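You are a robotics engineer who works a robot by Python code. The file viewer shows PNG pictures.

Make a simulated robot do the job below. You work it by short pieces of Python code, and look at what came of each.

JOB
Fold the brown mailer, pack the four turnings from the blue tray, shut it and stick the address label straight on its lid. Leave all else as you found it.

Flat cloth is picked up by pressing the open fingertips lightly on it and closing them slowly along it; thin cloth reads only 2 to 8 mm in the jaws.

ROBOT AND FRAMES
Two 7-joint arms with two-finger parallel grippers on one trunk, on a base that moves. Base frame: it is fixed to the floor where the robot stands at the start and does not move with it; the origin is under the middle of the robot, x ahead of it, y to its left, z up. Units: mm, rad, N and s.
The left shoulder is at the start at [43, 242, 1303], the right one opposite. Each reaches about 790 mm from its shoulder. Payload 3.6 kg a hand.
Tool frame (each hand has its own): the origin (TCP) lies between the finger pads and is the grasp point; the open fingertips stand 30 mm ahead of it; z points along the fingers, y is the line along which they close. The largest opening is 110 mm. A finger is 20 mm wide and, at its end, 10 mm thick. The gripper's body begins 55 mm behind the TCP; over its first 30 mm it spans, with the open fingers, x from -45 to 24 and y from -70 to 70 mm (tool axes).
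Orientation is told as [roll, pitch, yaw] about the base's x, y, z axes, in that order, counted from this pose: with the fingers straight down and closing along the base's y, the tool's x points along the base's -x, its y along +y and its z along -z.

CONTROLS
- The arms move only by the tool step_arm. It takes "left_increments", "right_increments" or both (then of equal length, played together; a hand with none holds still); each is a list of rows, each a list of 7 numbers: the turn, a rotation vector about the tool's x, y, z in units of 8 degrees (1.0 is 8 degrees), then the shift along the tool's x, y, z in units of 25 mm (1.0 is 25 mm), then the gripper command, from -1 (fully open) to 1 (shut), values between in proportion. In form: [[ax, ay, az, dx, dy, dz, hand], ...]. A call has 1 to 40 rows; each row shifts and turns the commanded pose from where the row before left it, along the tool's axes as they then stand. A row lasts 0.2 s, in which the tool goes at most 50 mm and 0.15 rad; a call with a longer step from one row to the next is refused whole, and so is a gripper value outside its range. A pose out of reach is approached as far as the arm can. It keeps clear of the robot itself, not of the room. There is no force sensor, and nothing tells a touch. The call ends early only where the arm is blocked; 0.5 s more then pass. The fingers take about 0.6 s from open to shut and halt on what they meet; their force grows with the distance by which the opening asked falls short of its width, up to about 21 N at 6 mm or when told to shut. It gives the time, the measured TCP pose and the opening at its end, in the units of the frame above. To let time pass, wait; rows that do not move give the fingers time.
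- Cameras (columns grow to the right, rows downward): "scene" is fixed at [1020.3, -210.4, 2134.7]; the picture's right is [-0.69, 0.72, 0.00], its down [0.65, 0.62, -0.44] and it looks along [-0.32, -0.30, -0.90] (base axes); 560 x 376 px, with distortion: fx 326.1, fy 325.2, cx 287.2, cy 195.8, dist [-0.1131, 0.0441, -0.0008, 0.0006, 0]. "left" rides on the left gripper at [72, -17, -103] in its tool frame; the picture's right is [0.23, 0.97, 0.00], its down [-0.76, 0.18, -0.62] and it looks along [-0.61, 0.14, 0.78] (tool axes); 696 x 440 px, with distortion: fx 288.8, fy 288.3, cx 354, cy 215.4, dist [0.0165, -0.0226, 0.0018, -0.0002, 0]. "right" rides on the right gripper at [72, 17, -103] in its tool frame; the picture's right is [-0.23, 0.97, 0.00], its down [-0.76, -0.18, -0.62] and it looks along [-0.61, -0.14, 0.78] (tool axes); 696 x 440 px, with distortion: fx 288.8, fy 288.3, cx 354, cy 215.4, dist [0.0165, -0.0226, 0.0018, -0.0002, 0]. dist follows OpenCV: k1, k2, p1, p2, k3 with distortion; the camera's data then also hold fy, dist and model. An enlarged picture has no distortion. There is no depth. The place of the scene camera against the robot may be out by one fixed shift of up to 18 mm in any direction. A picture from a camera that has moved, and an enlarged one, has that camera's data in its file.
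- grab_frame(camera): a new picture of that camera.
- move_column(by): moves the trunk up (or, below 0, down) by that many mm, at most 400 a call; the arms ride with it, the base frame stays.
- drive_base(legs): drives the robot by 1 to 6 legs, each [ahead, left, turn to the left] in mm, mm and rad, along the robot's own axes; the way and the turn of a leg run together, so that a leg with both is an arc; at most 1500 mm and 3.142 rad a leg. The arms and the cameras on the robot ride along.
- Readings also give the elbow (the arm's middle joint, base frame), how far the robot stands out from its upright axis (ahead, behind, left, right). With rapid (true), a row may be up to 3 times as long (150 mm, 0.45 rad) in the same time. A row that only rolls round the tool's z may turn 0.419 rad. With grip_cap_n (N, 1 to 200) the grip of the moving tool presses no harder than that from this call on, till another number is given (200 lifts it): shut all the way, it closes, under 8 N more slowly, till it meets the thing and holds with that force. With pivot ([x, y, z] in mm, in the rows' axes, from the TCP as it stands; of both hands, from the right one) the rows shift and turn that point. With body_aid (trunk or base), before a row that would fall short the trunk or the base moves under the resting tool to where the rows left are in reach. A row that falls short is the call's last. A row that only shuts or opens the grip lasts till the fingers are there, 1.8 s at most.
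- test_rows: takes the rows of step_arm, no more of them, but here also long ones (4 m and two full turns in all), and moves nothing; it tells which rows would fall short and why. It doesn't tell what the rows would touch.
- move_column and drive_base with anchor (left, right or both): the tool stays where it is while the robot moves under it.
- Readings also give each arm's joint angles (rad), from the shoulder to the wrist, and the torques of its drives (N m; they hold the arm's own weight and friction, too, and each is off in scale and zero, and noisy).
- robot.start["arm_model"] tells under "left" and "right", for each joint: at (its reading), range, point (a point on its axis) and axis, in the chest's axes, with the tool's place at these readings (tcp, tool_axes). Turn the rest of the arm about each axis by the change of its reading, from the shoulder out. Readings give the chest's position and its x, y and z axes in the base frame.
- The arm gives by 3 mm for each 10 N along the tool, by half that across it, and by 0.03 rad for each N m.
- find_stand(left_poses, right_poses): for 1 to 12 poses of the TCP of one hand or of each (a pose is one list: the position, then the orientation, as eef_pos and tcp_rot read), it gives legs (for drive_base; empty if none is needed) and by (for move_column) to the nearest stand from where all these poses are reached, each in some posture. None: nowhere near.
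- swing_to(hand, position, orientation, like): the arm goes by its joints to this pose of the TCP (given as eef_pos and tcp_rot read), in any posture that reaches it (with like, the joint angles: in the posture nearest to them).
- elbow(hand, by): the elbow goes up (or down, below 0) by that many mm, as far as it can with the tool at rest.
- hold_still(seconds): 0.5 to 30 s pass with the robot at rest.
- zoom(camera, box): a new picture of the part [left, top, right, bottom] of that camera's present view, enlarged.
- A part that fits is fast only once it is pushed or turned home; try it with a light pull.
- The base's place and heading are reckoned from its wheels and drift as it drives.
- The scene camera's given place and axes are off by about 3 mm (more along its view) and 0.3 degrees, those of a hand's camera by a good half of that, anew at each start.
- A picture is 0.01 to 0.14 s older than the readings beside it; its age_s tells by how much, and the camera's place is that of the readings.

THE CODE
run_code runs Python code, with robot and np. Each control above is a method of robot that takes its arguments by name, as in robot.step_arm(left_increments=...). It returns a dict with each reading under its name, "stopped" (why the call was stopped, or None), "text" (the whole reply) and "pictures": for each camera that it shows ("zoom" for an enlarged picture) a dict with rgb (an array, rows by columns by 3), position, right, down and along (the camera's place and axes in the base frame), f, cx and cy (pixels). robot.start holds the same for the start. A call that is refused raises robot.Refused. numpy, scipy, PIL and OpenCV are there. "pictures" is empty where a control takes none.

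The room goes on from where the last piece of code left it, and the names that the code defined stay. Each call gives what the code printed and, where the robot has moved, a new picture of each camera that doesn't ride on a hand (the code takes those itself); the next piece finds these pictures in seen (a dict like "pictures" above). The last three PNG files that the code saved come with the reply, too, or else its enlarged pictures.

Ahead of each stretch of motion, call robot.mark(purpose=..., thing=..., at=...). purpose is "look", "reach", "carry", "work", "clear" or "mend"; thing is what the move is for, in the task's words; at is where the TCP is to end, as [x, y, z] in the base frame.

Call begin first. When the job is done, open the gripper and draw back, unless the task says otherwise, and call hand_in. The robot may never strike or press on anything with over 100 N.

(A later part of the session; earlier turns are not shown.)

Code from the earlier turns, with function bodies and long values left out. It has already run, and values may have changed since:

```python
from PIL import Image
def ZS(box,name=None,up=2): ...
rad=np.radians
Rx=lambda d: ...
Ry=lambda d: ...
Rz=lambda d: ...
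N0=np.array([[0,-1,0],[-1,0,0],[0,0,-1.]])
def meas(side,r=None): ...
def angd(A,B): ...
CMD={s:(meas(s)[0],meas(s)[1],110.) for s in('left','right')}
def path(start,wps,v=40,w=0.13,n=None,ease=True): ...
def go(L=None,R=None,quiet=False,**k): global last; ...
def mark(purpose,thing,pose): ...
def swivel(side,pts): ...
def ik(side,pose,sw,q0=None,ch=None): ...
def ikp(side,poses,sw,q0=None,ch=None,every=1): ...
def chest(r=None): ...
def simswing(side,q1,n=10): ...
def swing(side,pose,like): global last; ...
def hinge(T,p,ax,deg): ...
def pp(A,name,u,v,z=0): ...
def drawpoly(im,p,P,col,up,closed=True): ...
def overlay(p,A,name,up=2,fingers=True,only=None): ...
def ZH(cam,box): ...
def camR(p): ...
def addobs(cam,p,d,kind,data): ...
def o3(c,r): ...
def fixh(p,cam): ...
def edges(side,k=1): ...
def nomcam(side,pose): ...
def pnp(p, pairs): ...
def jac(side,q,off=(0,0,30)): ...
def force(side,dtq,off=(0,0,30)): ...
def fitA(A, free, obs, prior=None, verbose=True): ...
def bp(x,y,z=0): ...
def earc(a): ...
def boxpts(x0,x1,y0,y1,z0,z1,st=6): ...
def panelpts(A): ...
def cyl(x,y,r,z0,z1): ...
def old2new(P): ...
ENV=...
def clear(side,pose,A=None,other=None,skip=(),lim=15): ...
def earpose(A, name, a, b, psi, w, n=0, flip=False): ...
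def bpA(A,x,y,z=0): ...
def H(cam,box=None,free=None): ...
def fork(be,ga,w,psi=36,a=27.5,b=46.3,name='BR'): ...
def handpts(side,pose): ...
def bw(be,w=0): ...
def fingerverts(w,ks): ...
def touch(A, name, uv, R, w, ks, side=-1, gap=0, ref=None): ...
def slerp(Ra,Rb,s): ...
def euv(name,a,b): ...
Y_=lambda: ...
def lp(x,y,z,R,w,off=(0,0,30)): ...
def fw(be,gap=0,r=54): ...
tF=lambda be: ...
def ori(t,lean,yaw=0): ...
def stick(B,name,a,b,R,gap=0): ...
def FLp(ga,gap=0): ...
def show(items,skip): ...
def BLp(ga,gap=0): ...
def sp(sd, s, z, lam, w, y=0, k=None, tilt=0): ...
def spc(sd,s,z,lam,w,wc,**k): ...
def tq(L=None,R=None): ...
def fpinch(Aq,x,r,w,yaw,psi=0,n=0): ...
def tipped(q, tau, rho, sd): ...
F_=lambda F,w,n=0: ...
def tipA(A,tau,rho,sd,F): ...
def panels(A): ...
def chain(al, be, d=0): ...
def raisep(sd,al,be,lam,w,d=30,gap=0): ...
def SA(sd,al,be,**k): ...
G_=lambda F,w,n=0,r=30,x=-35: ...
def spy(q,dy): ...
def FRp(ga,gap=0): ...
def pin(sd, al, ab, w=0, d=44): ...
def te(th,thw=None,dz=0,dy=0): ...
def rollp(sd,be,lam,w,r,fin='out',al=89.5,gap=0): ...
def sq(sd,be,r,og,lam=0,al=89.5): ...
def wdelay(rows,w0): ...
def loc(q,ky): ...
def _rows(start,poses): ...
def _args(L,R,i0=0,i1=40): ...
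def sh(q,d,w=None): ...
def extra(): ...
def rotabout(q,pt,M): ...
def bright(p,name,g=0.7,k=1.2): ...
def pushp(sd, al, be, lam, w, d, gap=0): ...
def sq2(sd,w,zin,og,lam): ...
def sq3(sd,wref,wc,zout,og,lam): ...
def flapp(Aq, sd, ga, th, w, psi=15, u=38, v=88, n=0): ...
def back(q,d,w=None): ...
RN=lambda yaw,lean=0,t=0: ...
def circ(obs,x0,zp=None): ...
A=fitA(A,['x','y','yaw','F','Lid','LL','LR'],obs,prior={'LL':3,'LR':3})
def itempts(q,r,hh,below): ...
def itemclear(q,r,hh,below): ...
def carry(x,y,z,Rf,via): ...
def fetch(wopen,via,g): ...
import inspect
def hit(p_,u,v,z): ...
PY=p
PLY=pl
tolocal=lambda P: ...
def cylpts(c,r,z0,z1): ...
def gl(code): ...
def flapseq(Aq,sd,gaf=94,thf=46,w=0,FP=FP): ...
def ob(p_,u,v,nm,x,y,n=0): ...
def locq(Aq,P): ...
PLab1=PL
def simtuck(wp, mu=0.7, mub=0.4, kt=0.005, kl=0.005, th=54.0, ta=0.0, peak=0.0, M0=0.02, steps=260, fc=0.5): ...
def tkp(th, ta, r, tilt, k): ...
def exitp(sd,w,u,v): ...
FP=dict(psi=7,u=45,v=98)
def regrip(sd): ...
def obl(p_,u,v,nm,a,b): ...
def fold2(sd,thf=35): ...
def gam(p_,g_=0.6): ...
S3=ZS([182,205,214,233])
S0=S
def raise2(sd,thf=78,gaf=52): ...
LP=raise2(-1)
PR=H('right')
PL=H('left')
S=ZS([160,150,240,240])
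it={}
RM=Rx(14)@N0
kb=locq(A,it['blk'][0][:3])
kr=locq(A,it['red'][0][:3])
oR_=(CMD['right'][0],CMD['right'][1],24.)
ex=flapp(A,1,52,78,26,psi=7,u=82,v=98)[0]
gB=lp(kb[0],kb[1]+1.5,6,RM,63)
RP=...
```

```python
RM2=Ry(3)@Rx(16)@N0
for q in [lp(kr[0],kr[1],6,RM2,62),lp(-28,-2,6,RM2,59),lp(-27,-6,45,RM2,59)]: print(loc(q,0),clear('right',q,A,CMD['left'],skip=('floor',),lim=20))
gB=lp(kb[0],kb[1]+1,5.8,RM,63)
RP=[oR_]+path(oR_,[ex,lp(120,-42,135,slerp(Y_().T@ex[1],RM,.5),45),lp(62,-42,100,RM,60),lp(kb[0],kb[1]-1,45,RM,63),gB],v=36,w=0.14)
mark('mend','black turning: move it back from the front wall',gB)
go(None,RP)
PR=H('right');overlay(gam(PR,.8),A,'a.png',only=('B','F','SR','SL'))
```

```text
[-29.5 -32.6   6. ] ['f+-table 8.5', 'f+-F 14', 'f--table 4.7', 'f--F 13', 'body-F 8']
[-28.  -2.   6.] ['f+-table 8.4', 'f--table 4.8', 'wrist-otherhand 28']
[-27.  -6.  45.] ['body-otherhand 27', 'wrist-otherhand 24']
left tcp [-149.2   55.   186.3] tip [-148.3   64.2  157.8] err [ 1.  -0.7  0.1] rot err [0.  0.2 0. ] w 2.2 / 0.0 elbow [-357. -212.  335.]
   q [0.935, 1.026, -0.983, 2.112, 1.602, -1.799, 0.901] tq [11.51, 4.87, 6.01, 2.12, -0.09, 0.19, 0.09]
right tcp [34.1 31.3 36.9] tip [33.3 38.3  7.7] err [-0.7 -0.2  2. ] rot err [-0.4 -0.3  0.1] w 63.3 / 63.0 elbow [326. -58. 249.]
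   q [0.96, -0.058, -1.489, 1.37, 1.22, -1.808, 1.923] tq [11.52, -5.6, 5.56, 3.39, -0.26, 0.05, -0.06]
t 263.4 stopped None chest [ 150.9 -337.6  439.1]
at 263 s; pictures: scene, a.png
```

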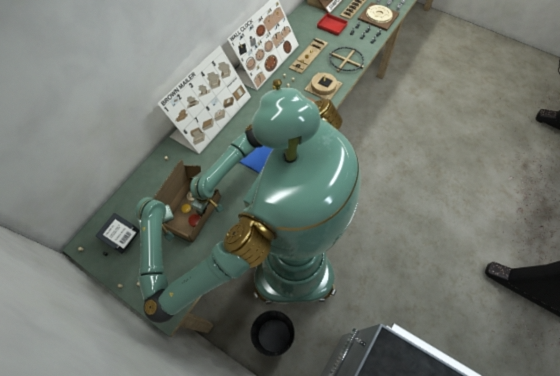

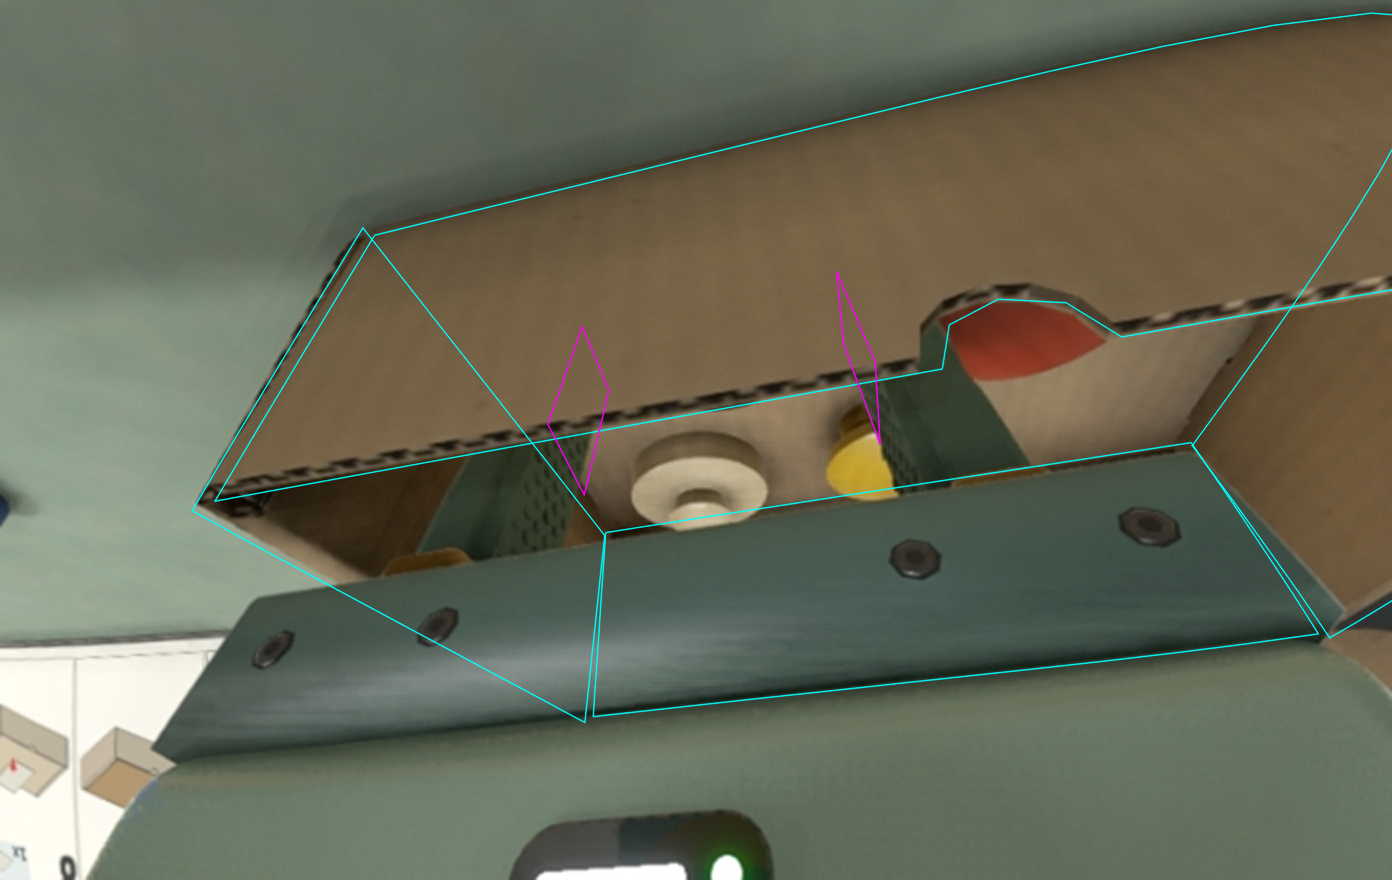

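```python
S=ZS([180,170,225,215]);overlay(gam(S,.65),None,'b.png')
PL=H('left',[0,0,400,253]);overlay(gam(PL,.65),None,'a.png')
```

```text
at 263 s; pictures: b.png, a.png
```

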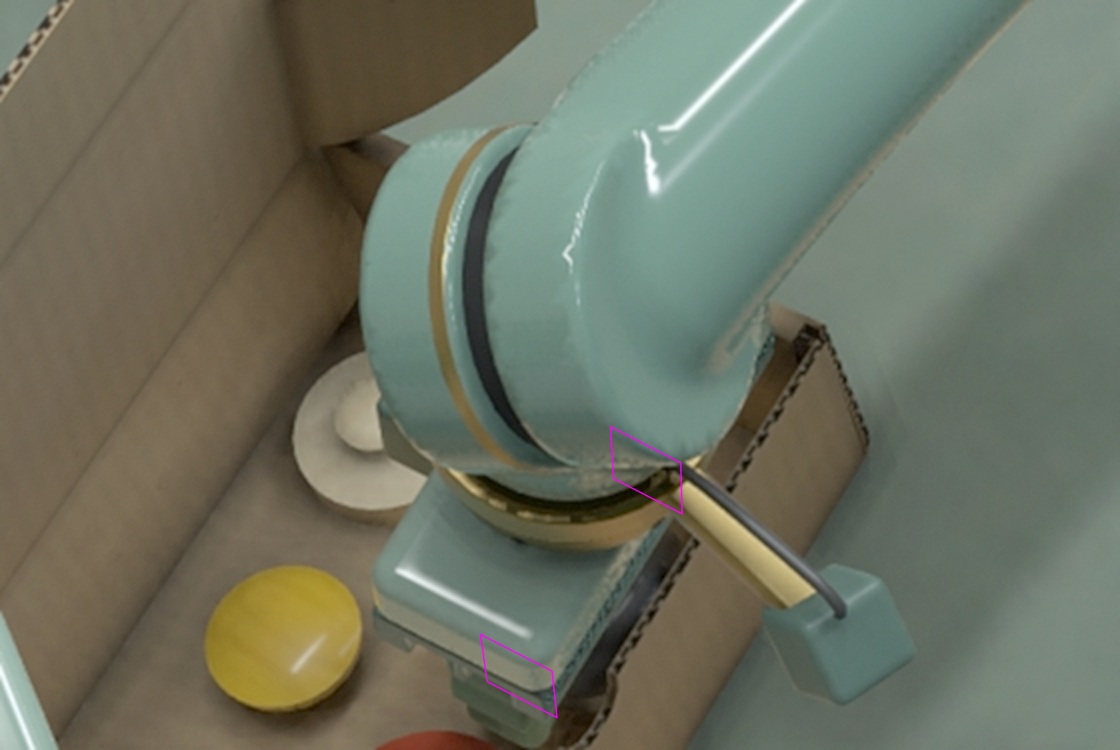

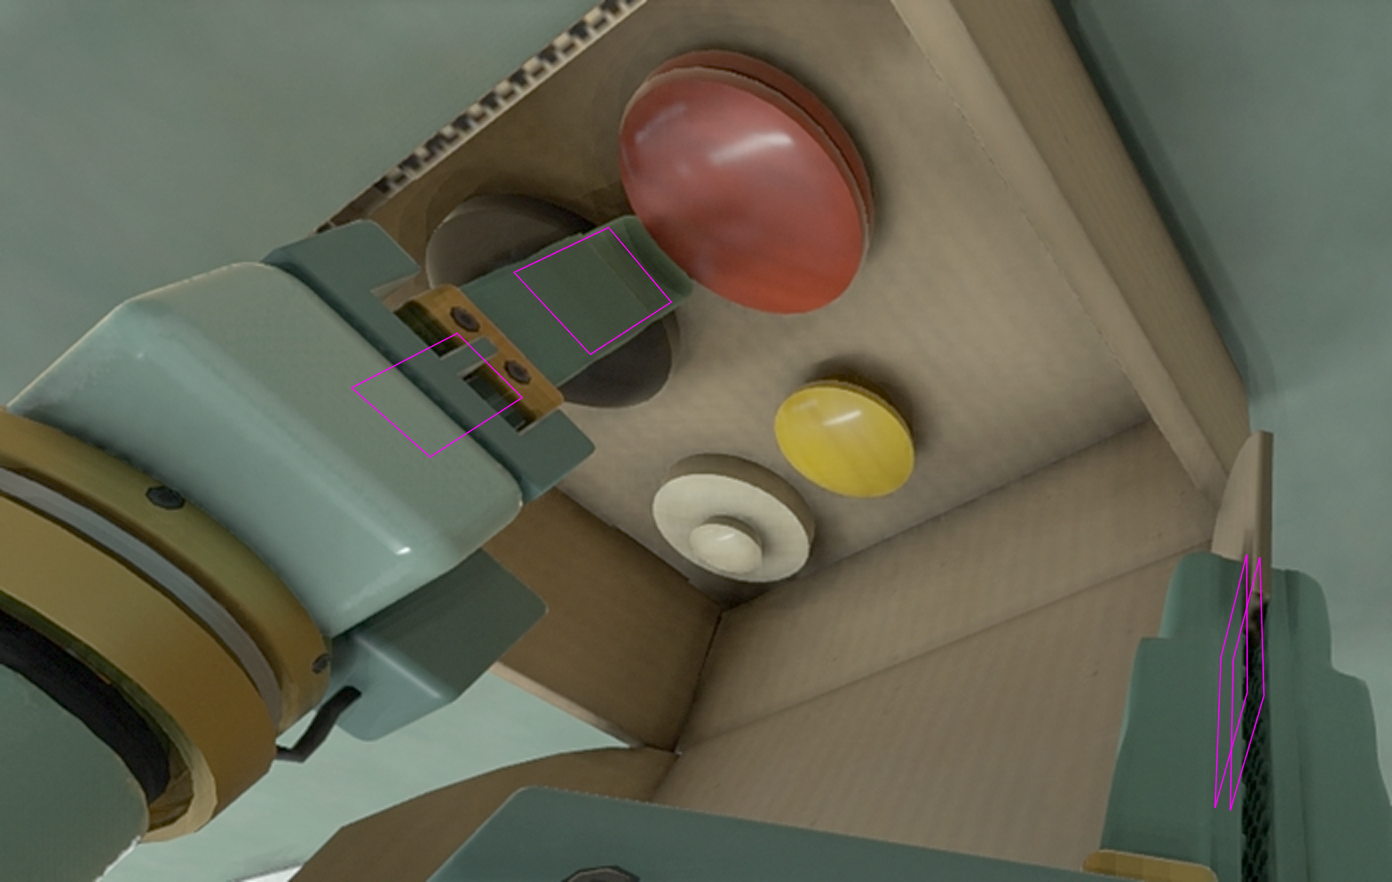

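```python
g0=lp(kb[0],kb[1],4.5,RM,63)
go(None,[g0,(g0[0],g0[1],0.)],quiet=True);print(meas('right')[2],loc(meas('right'),0))
if meas('right')[2]>48:
    dB=lp(40,0,5.2,RM,0)
    go(None,[lp(44,-26,6.5,RM,0),lp(41.5,-10,7,RM,0),lp(40.2,-2,6,RM,0),dB],quiet=True);print(meas('right')[2],loc(meas('right'),0))
    o_=(dB[0],dB[1],60.);gRd=lp(kr[0],kr[1]+.5,6.5,RM2,63)
    RP=[o_]+path(o_,[lp(39,-6,34,RM,60),lp(5,-22,46,slerp(RM,RM2,.5),62),lp(kr[0]+1,kr[1]-1,34,RM2,63),gRd],v=28,w=0.14)
    print([loc(q,0).tolist() for q in RP])
    mark('mend','red turning: move it back from the front wall',gRd)
    go(None,RP)
    PL=H('left',[0,0,400,253]);overlay(gam(PL,.65),None,'a.png')
```

```text
53.2 [ 43.4 -32.4   6.8]
53.2 [37.  -0.   5.6]
[[40.0, 0.0, 5.2], [39.7, -1.6, 19.7], [36.8, -8.2, 37.2], [13.1, -18.8, 45.3], [-12.8, -28.7, 43.1], [-28.8, -33.6, 32.0], [-29.5, -33.0, 15.6], [-29.5, -32.1, 6.5]]
left tcp [-149.2   54.9  186.3] tip [-148.3   64.1  157.8] err [ 1.  -0.8  0.1] rot err [ 0.   0.2 -0.1] w 2.2 / 0.0 elbow [-360. -210.  334.]
   q [0.935, 1.026, -0.983, 2.112, 1.602, -1.799, 0.901] tq [11.7, 4.66, 5.95, 1.99, -0.16, 0.16, 0.1]
right tcp [-39.   19.7  35.9] tip [-41.5  27.6   7.1] err [-2.  -0.4  0.6] rot err [-0.1 -0.3 -0. ] w 63.1 / 63.0 elbow [260. -82. 254.]
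   q [0.946, -0.276, -1.496, 1.119, 1.11, -1.681, 1.876] tq [11.13, -6.63, 5.13, 3.7, -0.24, 0.02, 0.01]
t 267.9 stopped None chest [ 150.9 -337.7  439.1]
at 268 s; pictures: scene, a.png
```

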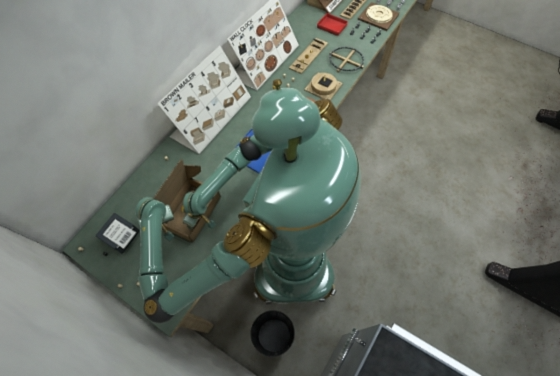

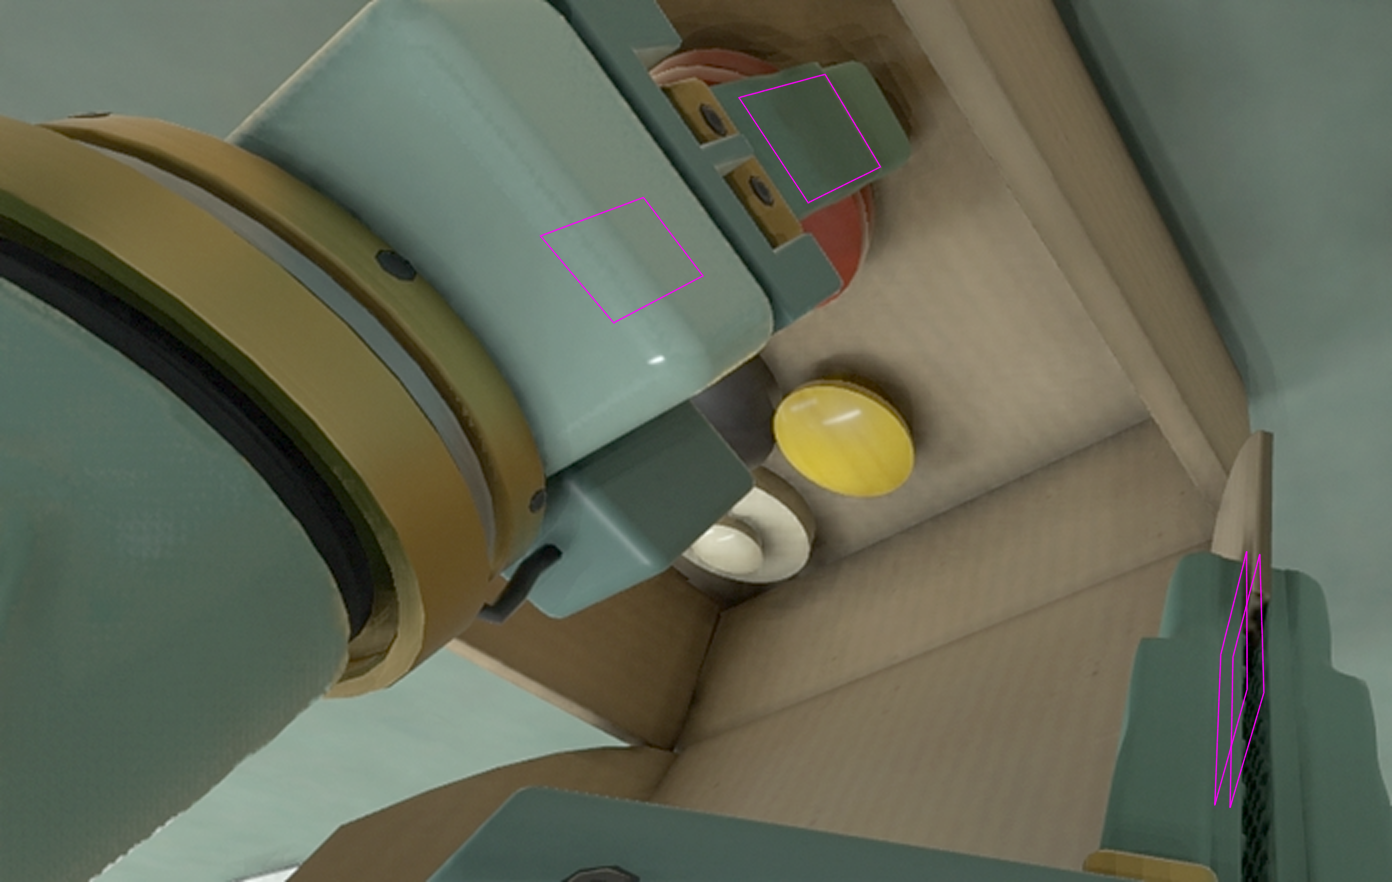

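```python
go(None,[(gRd[0],gRd[1],0.)],quiet=True);print(meas('right')[2])
if meas('right')[2]>48:
    dR=lp(-30,-2,7,RM2,0)
    go(None,[lp(-29.5,-26,8.5,RM2,0),lp(-30,-11,9,RM2,0),lp(-30,-4,8,RM2,0),dR],quiet=True);print(meas('right')[2],loc(meas('right'),0))
    o_=(dR[0],dR[1],59.);A['LR']=50
    ex=flapp(A,1,50,78,28,psi=7,u=84,v=98)[0];gR=flapp(A,1,50,78,26,**FP)[0]
    RP=[o_]+path(o_,[lp(-28,-9,38,RM2,59),lp(30,-36,85,RM,52),lp(115,-44,128,slerp(Y_().T@ex[1],RM,.5),40),ex,gR],v=36,w=0.14)
    for q in RP: print(loc(q,0),round(q[2]),clear('right',q,A,CMD['left'],skip=('floor',),lim=10))
    t=tq(None,RP);print(t)
```

```text
53.1
53.1 [-31.6  -2.    7.9]
[-30.  -2.   7.] 59 ['f+-table 9.4', 'f--table 5.8']
[-29.6  -5.4  23.8] 59 []
[-22.4 -14.2  49.6] 58 []
[  2.4 -27.4  69.2] 55 []
[ 31.6 -36.2  86. ] 52 []
[ 61.1 -39.6 102.1] 48 []
[ 91.9 -42.6 116.5] 44 []
[115.9 -44.  128.5] 40 []
[136.  -37.5 138.2] 36 []
[153.2 -22.5 146.3] 31 []
[158.5  -4.5 152.9] 28 []
[143.6  12.4 156.5] 26 []
[134.2  20.6 157.8] 26 []
every row is in reach
at 270 s; pictures: scene
```

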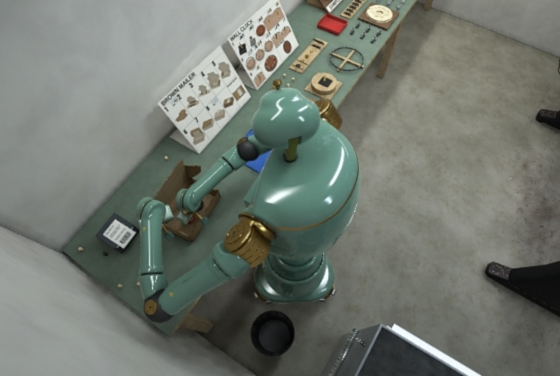

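```python
S=ZS([160,150,240,240]);overlay(gam(S,.75),A,'c.png',fingers=False,only=('Lid','LR','LL','Tuck','F'))
mark('reach','right side flap of the lid',gR)
go(None,RP)
ZR=H('right',[230,0,630,253]);overlay(gam(ZR,.8),A,'a.png',only=('Lid','LR','LL','B','F','SR','SL'))
S=ZS([160,150,240,240]);overlay(gam(S,.75),A,'b.png',fingers=False,only=('Lid','LR','LL','Tuck','F'))
```

```text
left tcp [-149.    55.1  186.3] tip [-148.1   64.3  157.8] err [ 1.2 -0.6  0.1] rot err [ 0.   0.2 -0.1] w 2.2 / 0.0 elbow [-361. -210.  333.]
   q [0.935, 1.026, -0.983, 2.112, 1.602, -1.798, 0.901] tq [11.62, 5.18, 5.92, 2.12, -0.14, 0.1, 0.12]
right tcp [117.3  96.1 187.2] tip [113.9 104.4 158.6] err [-1.5  1.5  0.8] rot err [-0.3 -0.3  0. ] w 25.8 / 26.0 elbow [417. -16. 308.]
   q [1.173, 0.244, -1.258, 1.752, 1.573, -2.053, 1.258] tq [13.58, -1.77, 7.01, 2.31, -0.3, 0.08, -0.06]
t 274.1 stopped None chest [ 151.  -337.5  439. ]
at 274 s; pictures: scene, c.png, a.png, b.png
```

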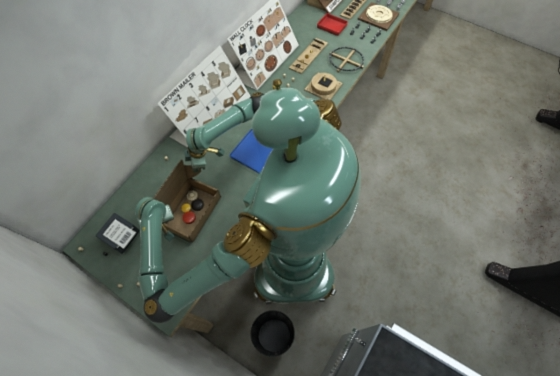

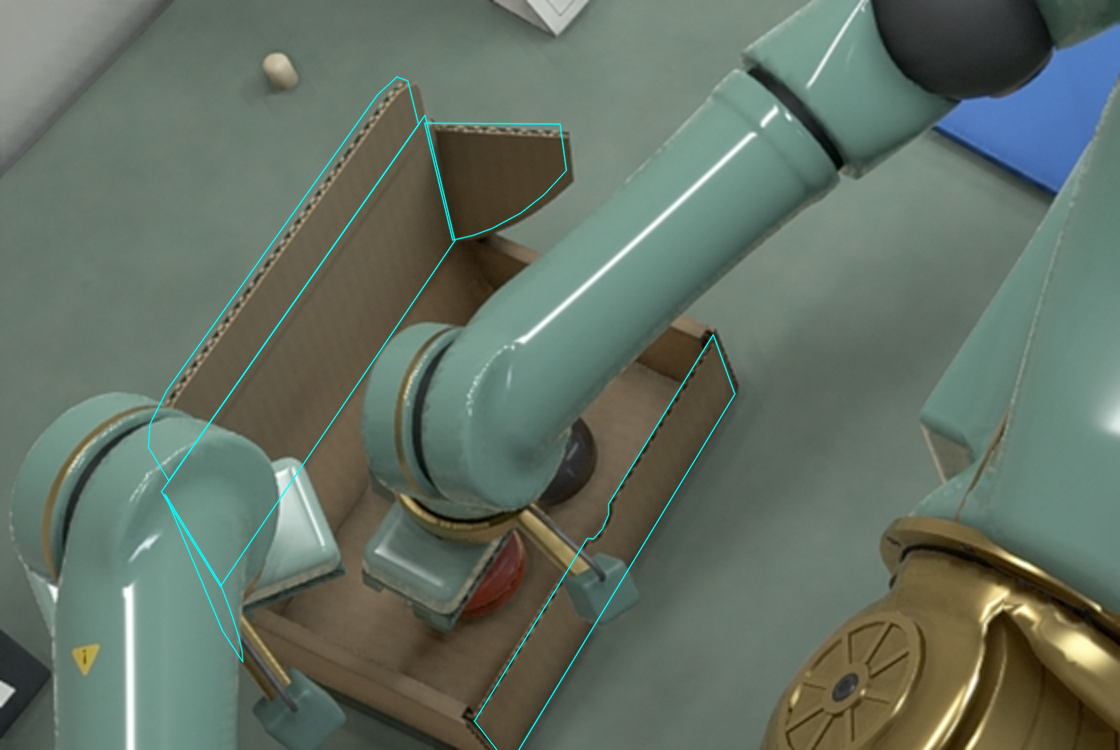

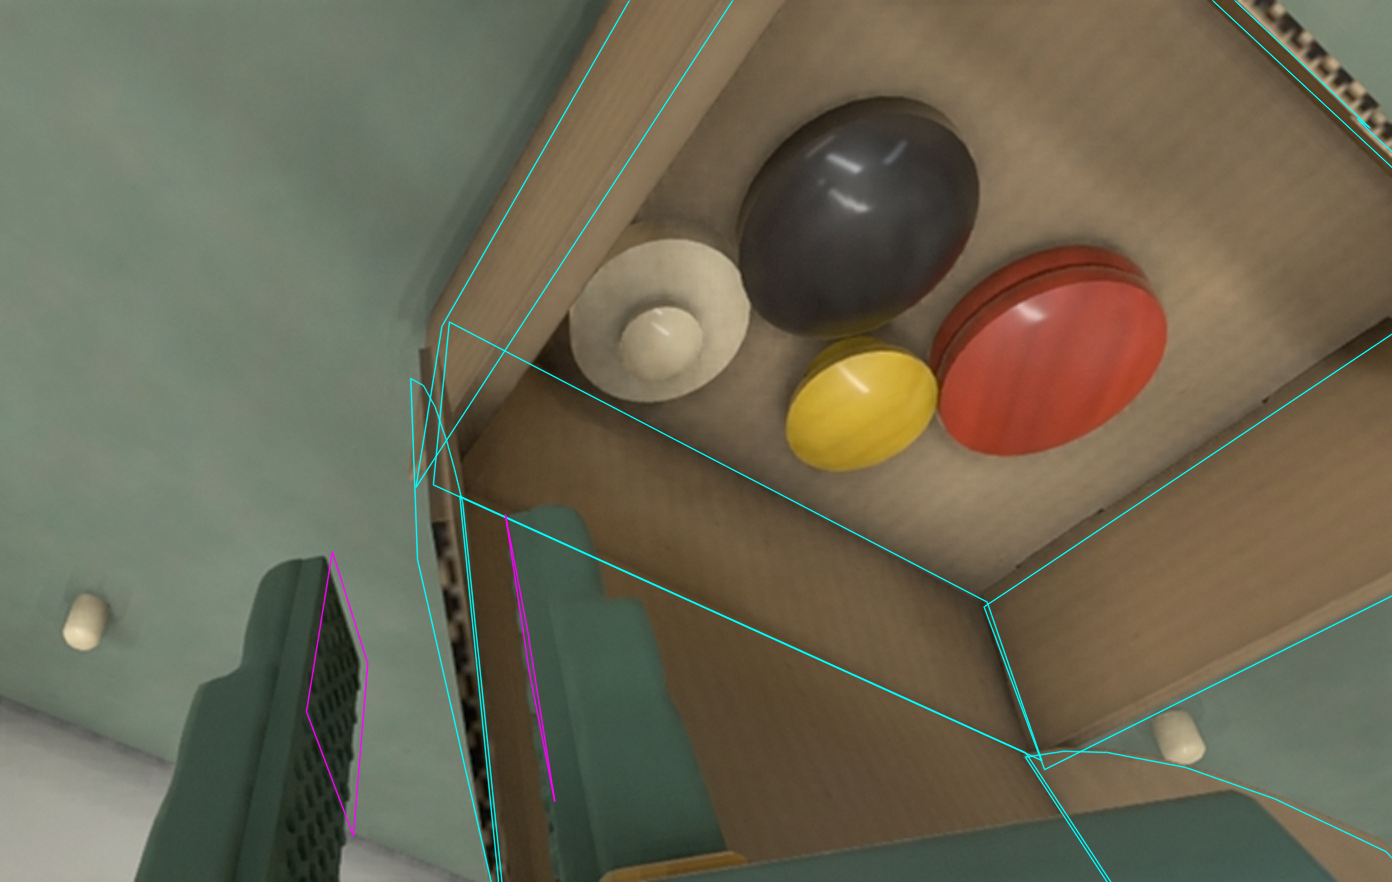

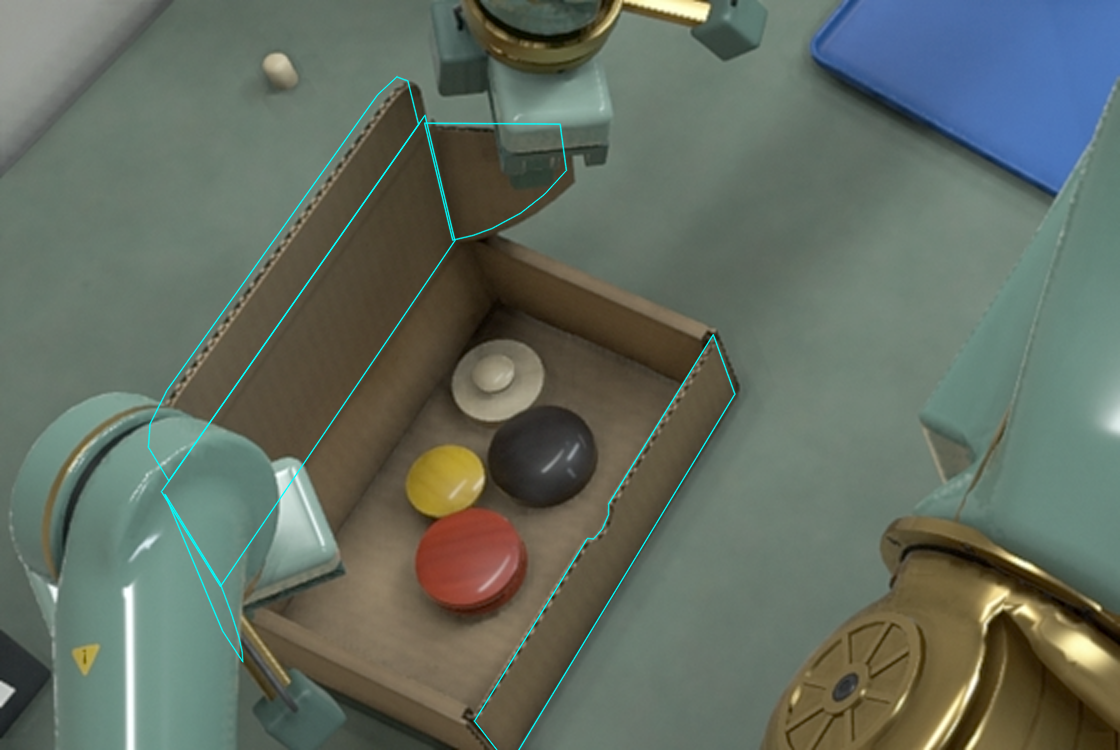

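```python
oR=[ob(ZR,446,519,'LR',166.3,261.6),ob(ZR,433,522,'LR',166.3,261.6,-2.5),ob(ZR,430,347,'LR',166.3,209.2),ob(ZR,419,349,'LR',166.3,209.2,-2.5),
    obl(ZR,484,878,'LR',(166.3,261.6,-2.5),(105.3,283.2,-2.5)),ob(S,569,133,'LR',166.3,261.6,-1.25),ob(S,574,180,'LR',166.3,209.2,-1.25)]
A3=fitA(A,['x','y','yaw','Lid','LR'],oR,{'x':1,'y':1,'yaw':0.7})
th3=180-A3['B']-A3['Lid'];print(th3)
def blend(f_): return {**A,**{k_:A3[k_]+(A[k_]-A3[k_])*f_ for k_ in('x','y','yaw')}}
gR=flapp(A3,1,A3['LR'],th3,26,**FP)[0];print(np.round(gR[0]-CMD['right'][0],1))
fs=[(.08,0),(.24,.5),(.41,1),(.58,1),(.75,.5),(.91,-.5),(1,-3)]
LP=[flapp(A,-1,52+41*f_,78+d_,0,**FP)[0] for f_,d_ in fs]
RP=[flapp(blend(min(1,2*f_)),1,A3['LR']+(93-A3['LR'])*f_,th3+(78-th3)*min(1,2*f_)+d_,0,**FP)[0] for f_,d_ in fs]
for f_ in(.15,.31,.47,.63,.78,.91,.98,1):
    LP.append(flapp(A,-1,93,75-40*f_,0,**FP)[0]);RP.append(flapp(A,1,93,75-40*f_,0,**FP)[0])
print(max(angd(a_[1],b_[1]) for a_,b_ in zip(RP,RP[1:])))
mark('work','fold the side flaps and lower the lid',RP[-1])
go(None,[gR,(gR[0],gR[1],0.)],quiet=True);print(meas('right')[2])
go(LP,RP)
A.update(LL=93,LR=93,Lid=180-A['B']-35)
PR=H('right');PL=H('left')
overlay(gam(PR),A,'a.png',only=('Lid','LR','LL','B','F','SR','SL'));overlay(gam(PL),A,'c.png',only=('Lid','LR','LL','B','F','SR','SL'))
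S=ZS([160,150,240,240]);overlay(gam(S,.6),A,'b.png',fingers=False,only=('Lid','LR','LL','Tuck','F'))
```

```text
{'x': -13.6, 'y': 64.1, 'yaw': 7.6, 'Lid': 13.9, 'LR': 53.6} res [-0.8 -0.8 -0.2 -0.1 -0.3 -0.2 -0.9 -0.   0.3 -0.4  0.5  0.4 -0.9  0.7  0.   0.3  1.1  1.2  1.1]
76.315479905699
[-0.3 -6.4 -2.4]
0.11709141719813138
2.1
left tcp [-108.    -9.2  103.1] tip [-112.1   17.2   89.3] err [ 0.5 -1.5  0.5] rot err [0.7 0.  0.4] w 2.2 / 0.0 elbow [-347. -280.  258.]
   q [0.433, 0.993, -1.339, 2.314, -0.068, -1.606, 2.159] tq [5.96, 4.63, 3.14, 6.34, -0.86, 0.09, -0.1]
right tcp [ 92.7  21.4 103.8] tip [89.2 47.6 89.7] err [-2.3  0.4  1.2] rot err [-0.   0.2 -0.2] w 2.1 / 0.0 elbow [387. -57. 240.]
   q [0.963, 0.141, -1.841, 1.892, 0.539, -2.185, 2.59] tq [7.82, -4.8, 4.97, 4.0, -0.17, 0.23, -0.19]
t 278.2 stopped None chest [ 151.  -337.7  438.6]
at 278 s; pictures: scene, a.png, c.png, b.png
```

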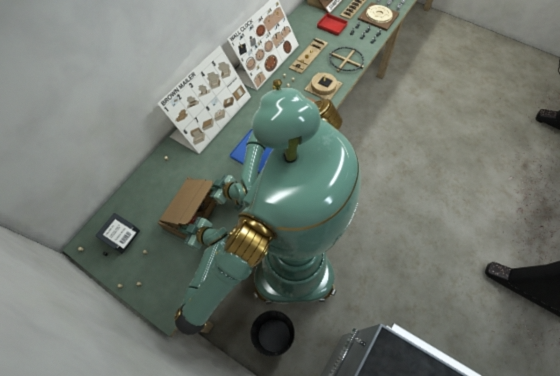

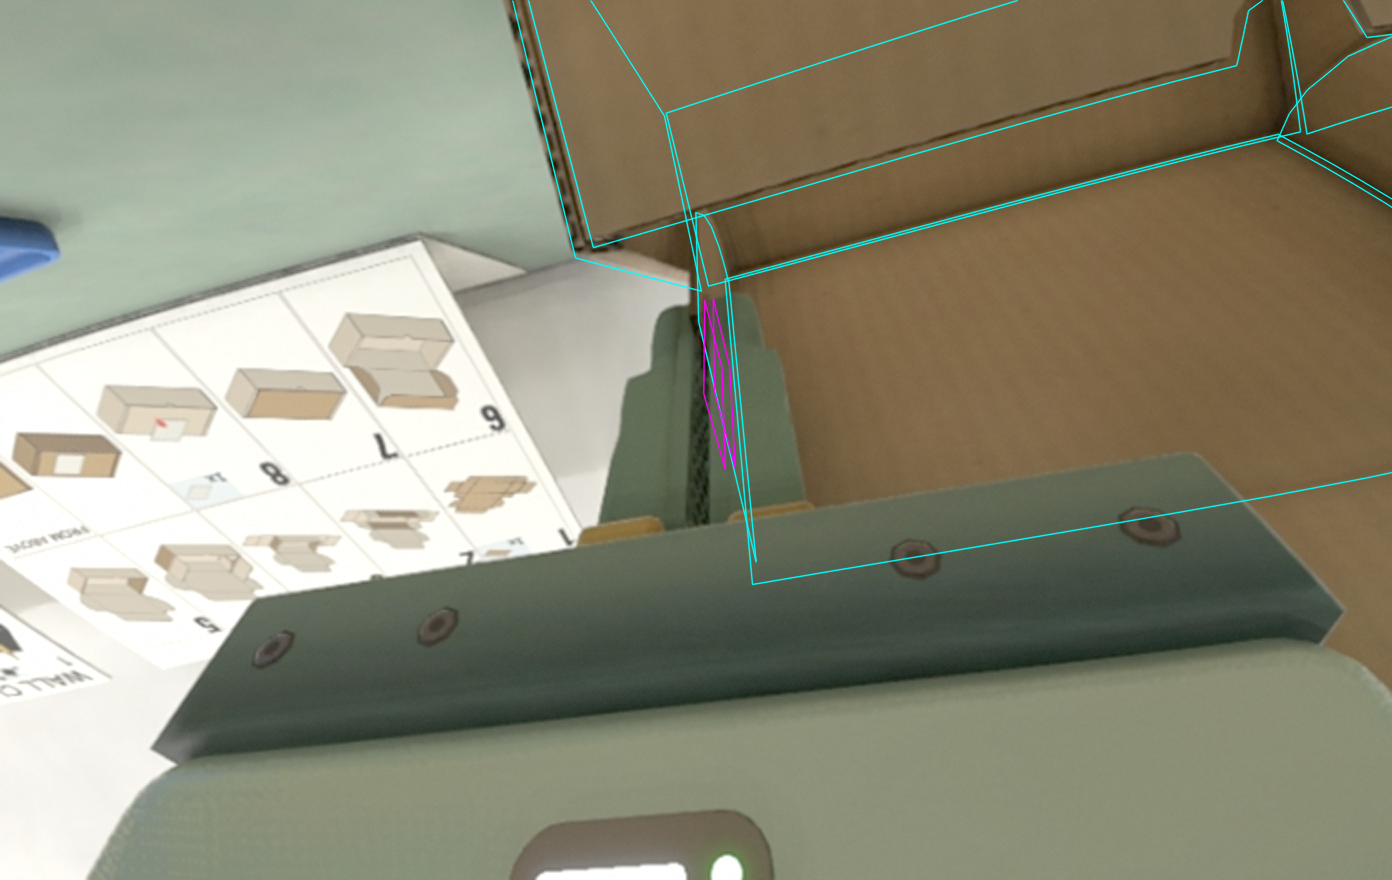

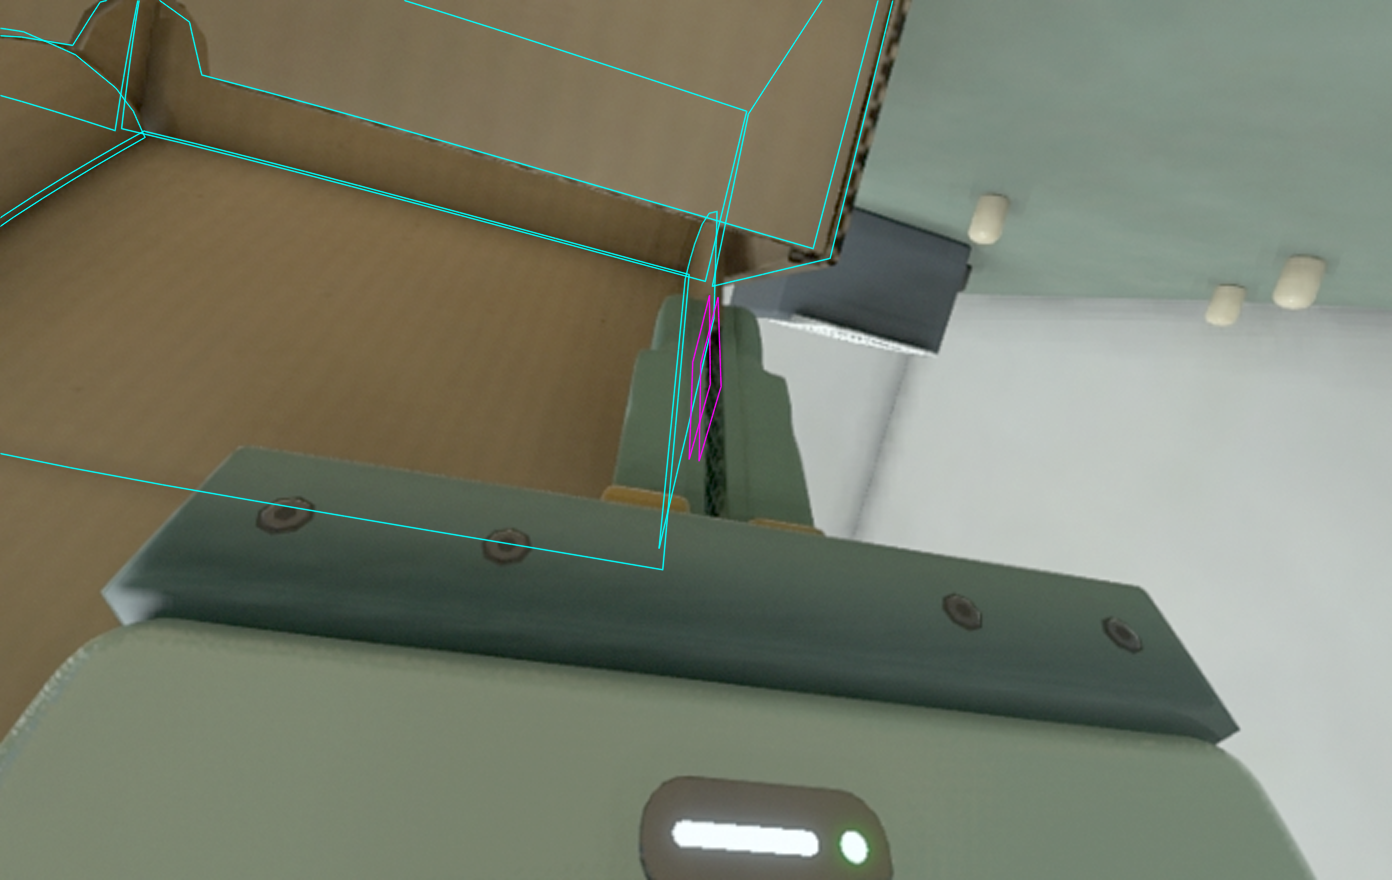

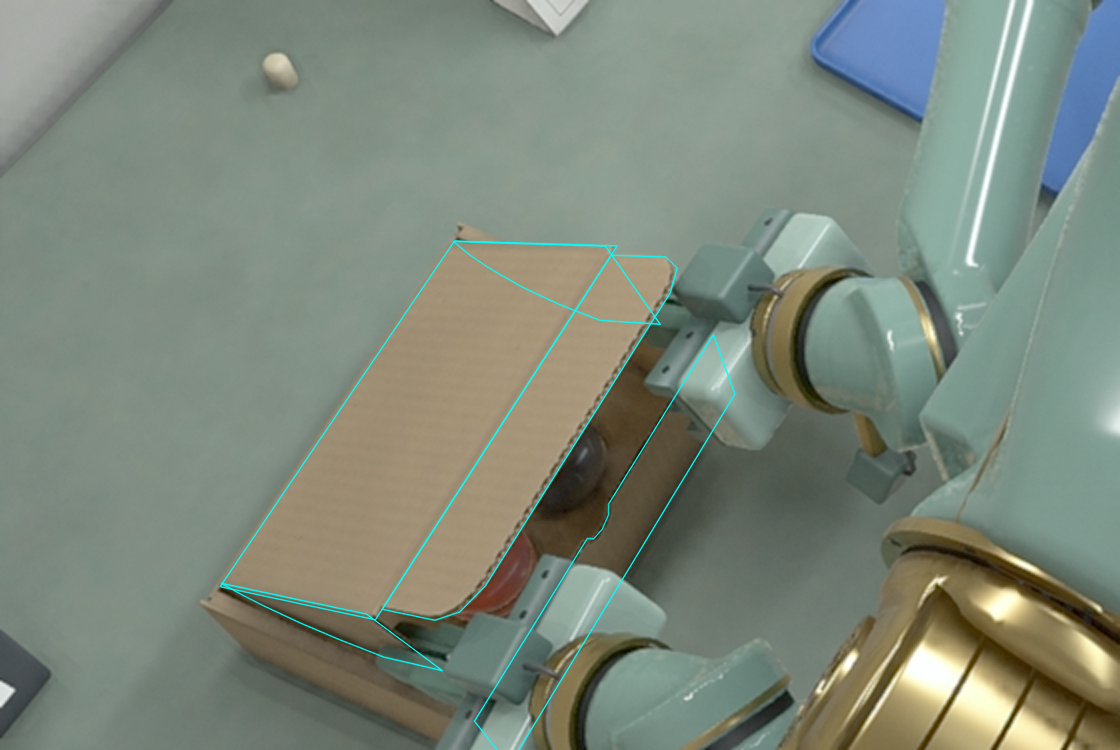

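```python
src=inspect.getsource(simtuck).replace('Hh=np.array([76.,69.])','Hh=np.array([73.5,69.])').replace('abs(xe)<=9','abs(xe)<=HL').replace('for k in(-9,9)','for k in(-HL,HL)').replace('fc=0.5)','fc=0.5,HL=15,lidpk0=57)').replace('lidpk=92-th\n','lidpk=lidpk0\n',1)
exec(src)
def tkp(th,ta,r,tilt,k):
    c=np.array([73.5,69.])+145*np.array([-np.cos(rad(th)),np.sin(rad(th))]);ph=rad(th-ta);P=c+r*np.array([-np.cos(ph),np.sin(ph)])+1.25*np.array([np.sin(ph),np.cos(ph)])
    P=P-k*np.array([np.cos(rad(tilt)),np.sin(rad(tilt))]);return (P[0],P[1],tilt)
def mkW(tl,k0=-6,HL=15,ths=(35,36,37,37,36,34,30,25)):
    r2=65-(HL-k0);W=[tkp(35,0,65,tl,k0)]
    for th_,ta in zip(ths,(15,35,55,75,92,106,108,107)):
        t2=tl if ta<=75 else {92:tl*.75,106:tl*.45,108:8,107:5}[ta]
        W.append(tkp(th_,ta,65,t2,k0) if ta-th_<t2 else tkp(th_,ta,r2,t2,HL))
    return W
for tl in(25,36):
    W0=mkW(tl);print(np.round(W0).tolist())
    for mu,mub,kt in[(.8,.5,.005),(.45,.5,.005),(.45,.2,.005),(.45,.2,.008),(.3,.3,.005)]:
        o=simtuck(W0,mu,mub,kt,th=35.,steps=80);print(' ',mu,mub,kt,[(a[0],a[1],a[3]) for a in o],o[-1][4:])
```

```text
[[-92.0, 193.0, 25.0], [-100.0, 178.0, 25.0], [-103.0, 159.0, 25.0], [-99.0, 140.0, 25.0], [-91.0, 124.0, 25.0], [-84.0, 114.0, 19.0], [-76.0, 106.0, 11.0], [-77.0, 97.0, 8.0], [-80.0, 86.0, 5.0]]
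  0.8 0.5 0.005 [(35, 15, 65), (35, 32, 65), (35, 50, 65), (35, 68, 39), (34, 87, 40), (32, 103, 40), (29, 105, 40), (24, 104, 40)] ([6.4, -3.8], [-70.0, 63.0])
  0.45 0.5 0.005 [(35, 15, 65), (35, 32, 65), (35, 50, 65), (35, 68, 39), (34, 87, 39), (32, 103, 40), (28, 105, 40), (23, 104, 40)] ([6.4, -3.8], [-71.0, 62.0])
  0.45 0.2 0.005 [(35, 13, 65), (34, 29, 65), (31, 42, 63), (25, 40, 48), (20, 34, 36), (16, 30, 26), (12, 25, 24), (7, 17, -5)] ([-1.1, -2.0], [-134.0, 76.0])
  0.45 0.2 0.008 [(34, 12, 65), (32, 25, 65), (25, 24, 55), (20, 22, 42), (17, 20, 32), (14, 19, 24), (11, 19, 24), (7, 15, -5)] ([-0.7, -1.7], [-135.0, 78.0])
  0.3 0.3 0.005 [(35, 14, 65), (34, 30, 65), (33, 46, 65), (29, 53, 56), (21, 40, 38), (16, 32, -4), (12, 25, -5), (7, 22, -5)] ([-1.1, -2.4], [-133.0, 70.0])
[[-93.0, 194.0, 36.0], [-101.0, 179.0, 36.0], [-104.0, 160.0, 36.0], [-100.0, 141.0, 36.0], [-90.0, 121.0, 36.0], [-83.0, 112.0, 27.0], [-76.0, 104.0, 16.0], [-77.0, 97.0, 8.0], [-80.0, 86.0, 5.0]]
  0.8 0.5 0.005 [(35, 15, 65), (35, 31, 65), (36, 53, 65), (36, 72, 65), (36, 89, 43), (34, 103, 43), (30, 105, 44), (25, 104, 44)] ([5.9, -3.7], [-70.0, 66.0])
  0.45 0.5 0.005 [(35, 14, 65), (35, 32, 65), (35, 51, 65), (35, 70, 65), (34, 87, 39), (32, 102, 39), (28, 105, 40), (23, 104, 40)] ([6.5, -3.8], [-71.0, 62.0])
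  0.45 0.2 0.005 [(35, 13, 65), (35, 32, 65), (35, 50, 65), (34, 69, 65), (33, 86, 37), (31, 102, 37), (27, 104, 37), (22, 103, 37)] ([7.1, -2.8], [-71.0, 60.0])
  0.45 0.2 0.008 [(34, 12, 65), (34, 29, 65), (33, 47, 65), (21, 34, 41), (17, 32, 32), (15, 30, 24), (12, 25, 24), (7, 22, -5)] ([-1.2, -2.0], [-133.0, 70.0])
  0.3 0.3 0.005 [(35, 14, 65), (35, 32, 65), (35, 50, 65), (34, 68, 65), (33, 85, 35), (31, 102, 36), (27, 104, 37), (25, 104, 44)] ([6.0, -2.9], [-70.0, 66.0])
at 278 s; pictures: none, as the robot has not moved
```

```python
def tuckpose(Yc,zc,tl,X=22,w=30): return lp(X,Yc,zc,Rx(tl)@Rz(-17)@N0,w)
def exit2(sd,w,u,v,psi=7): return flapp(A,sd,91,35,w,psi=psi,u=u,v=v)[0]
oR_=(CMD['right'][0],CMD['right'][1],18.)
for tl in(44,40,36):
    W0=mkW(tl);pre=back(tuckpose(*W0[0]),14)
    wr=[exit2(1,22,47,133),lp(150,-66,112,Rx(55)@N0,26),lp(184,-72,140,Rx(46)@N0,30),lp(178,-90,190,Rx(tl)@Rz(-8)@N0,30),lp(110,-102,216,Rx(tl)@Rz(-17)@N0,30),pre]
    RP=[oR_]+path(oR_,wr,v=36,w=0.13)
    print(tl,len(RP),tq(None,RP+[tuckpose(*w_) for w_ in W0]))
Aq={**A,'LL':88,'LR':88}
for q in RP: print(loc(q,0),clear('right',q,Aq,CMD['left'],lim=14))
```

```text
44 13 right hand would fall short: row 2, 3, 4, 5, 6, 7, 8, 9, 10, 11, 12, 13, 14, 15, 16, 17, 18, 19, 20, 21 (row 2: the arm would meet the robot's body; short by 10.0 mm and 0.0 rad; another posture of the arm reaches the last pose; w
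40 13 right hand would fall short: row 2, 3, 4, 5, 6, 7, 8, 9, 10, 11, 12, 13, 14, 15, 16, 17, 18, 19, 20, 21 (row 2: the arm would meet the robot's body; short by 10.0 mm and 0.0 rad; another posture of the arm reaches the last pose; w
36 13 right hand would fall short: row 2, 3, 4, 5, 6, 7, 8, 9, 10, 11, 12, 13, 14, 15, 16, 17, 18, 19, 20 (row 2: the arm would meet the robot's body; short by 10.0 mm and 0.0 rad; another posture of the arm reaches the last pose; with 
[103.  -31.4  88.6] ['f+-LR 11', 'f--FR 13', 'f--SR 8', 'f--TR 8', 'f--IR 8', 'f--LR 3', 'body-Tuck 7']
[101.8 -50.8  99.1] ['f+-LR 13', 'f--LR 3']
[115.  -62.6 108.9] ['f+-LR 9']
[152.1 -66.3 112.6] []
[181.1 -71.  132.4] []
[183.  -76.5 159.4] []
[178.8 -88.3 187.2] []
[160.5 -96.2 204. ] []
[ 122.6 -101.1  215. ] []
[  89.3 -102.9  215.8] []
[  56.2 -103.2  213.4] []
[  32.3 -102.1  208.6] []
[  22.  -101.2  205.3] ['f+-Tuck 14', 'f--Tuck 14']
at 278 s; pictures: scene
```

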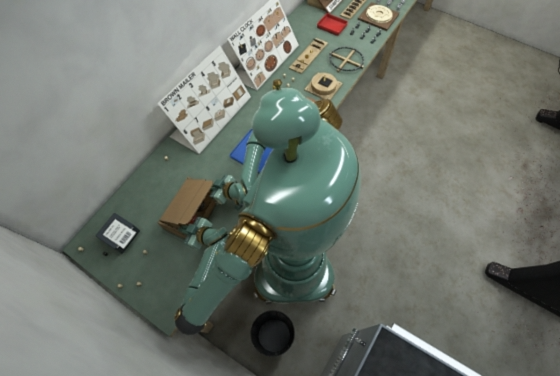

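```python
Akeep=dict(A)
def planR(tl,start):
    W0=mkW(tl);pre=back(tuckpose(*W0[0]),14);o_=(start[0],start[1],18.)
    wr=[exit2(1,22,47,133),lp(150,-64,112,Rx(53)@N0,26),lp(184,-68,140,Rx(43)@N0,30),lp(178,-84,190,Rx(tl-5)@Rz(-8)@N0,30),lp(110,-98,216,Rx(tl-2)@Rz(-17)@N0,30),pre]
    return [o_]+path(o_,wr,v=36,w=0.13),W0
def planL(start,tl=0,gap=6):
    o_=(start[0],start[1],18.);RS=Rx(tl)@N0
    wl=[exit2(-1,22,47,133),lp(-155,-64,110,Rx(52)@N0,30),lp(-190,-40,110,Rx(34)@N0,42),lp(-186,40,110,Rx(14)@N0,62),lp(-135,104,98,RS,85),lp(-50,104,66,RS,100),lp(-8,86.5+gap,52,RS,100)]
    return [o_]+path(o_,wl,v=38,w=0.14)
for d_ in(25,35,45):
    A.update(Akeep);A['y']+=d_
    sR=(CMD['right'][0]+[0,d_,0],CMD['right'][1],0.);sL=(CMD['left'][0]+[0,d_,0],CMD['left'][1],0.)
    for tl in(42,37):
        RP,W0=planR(tl,sR);print(d_,tl,tq(None,[sR]+RP+[tuckpose(*w_) for w_ in W0])[:130])
    for tl in(0,-5): print(d_,'L',tl,tq([sL]+planL(sL,tl),None)[:160])
A.update(Akeep)
```

```text
25 42 right hand would fall short: row 10, 11, 12, 13, 14, 15, 16, 17 (row 10: joint 7 at its end (1 is at the shoulder); short by 16.0 
25 37 right hand would fall short: row 17, 18 (row 17: joint 2, 7 at its end (1 is at the shoulder); short by 20.0 mm and 0.017 rad; ano
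25 L 0 every row is in reach
25 L -5 every row is in reach
35 42 right hand would fall short: row 11, 12, 13, 14 (row 11: joint 7 at its end (1 is at the shoulder); short by 30.0 mm and 0.035 rad
35 37 every row is in reach
35 L 0 every row is in reach
35 L -5 every row is in reach
45 42 right hand would fall short: row 11, 12, 13 (row 11: joint 7 at its end (1 is at the shoulder); short by 12.0 mm and 0.017 rad; an
45 37 every row is in reach
45 L 0 every row is in reach
45 L -5 every row is in reach
at 278 s; pictures: scene
```

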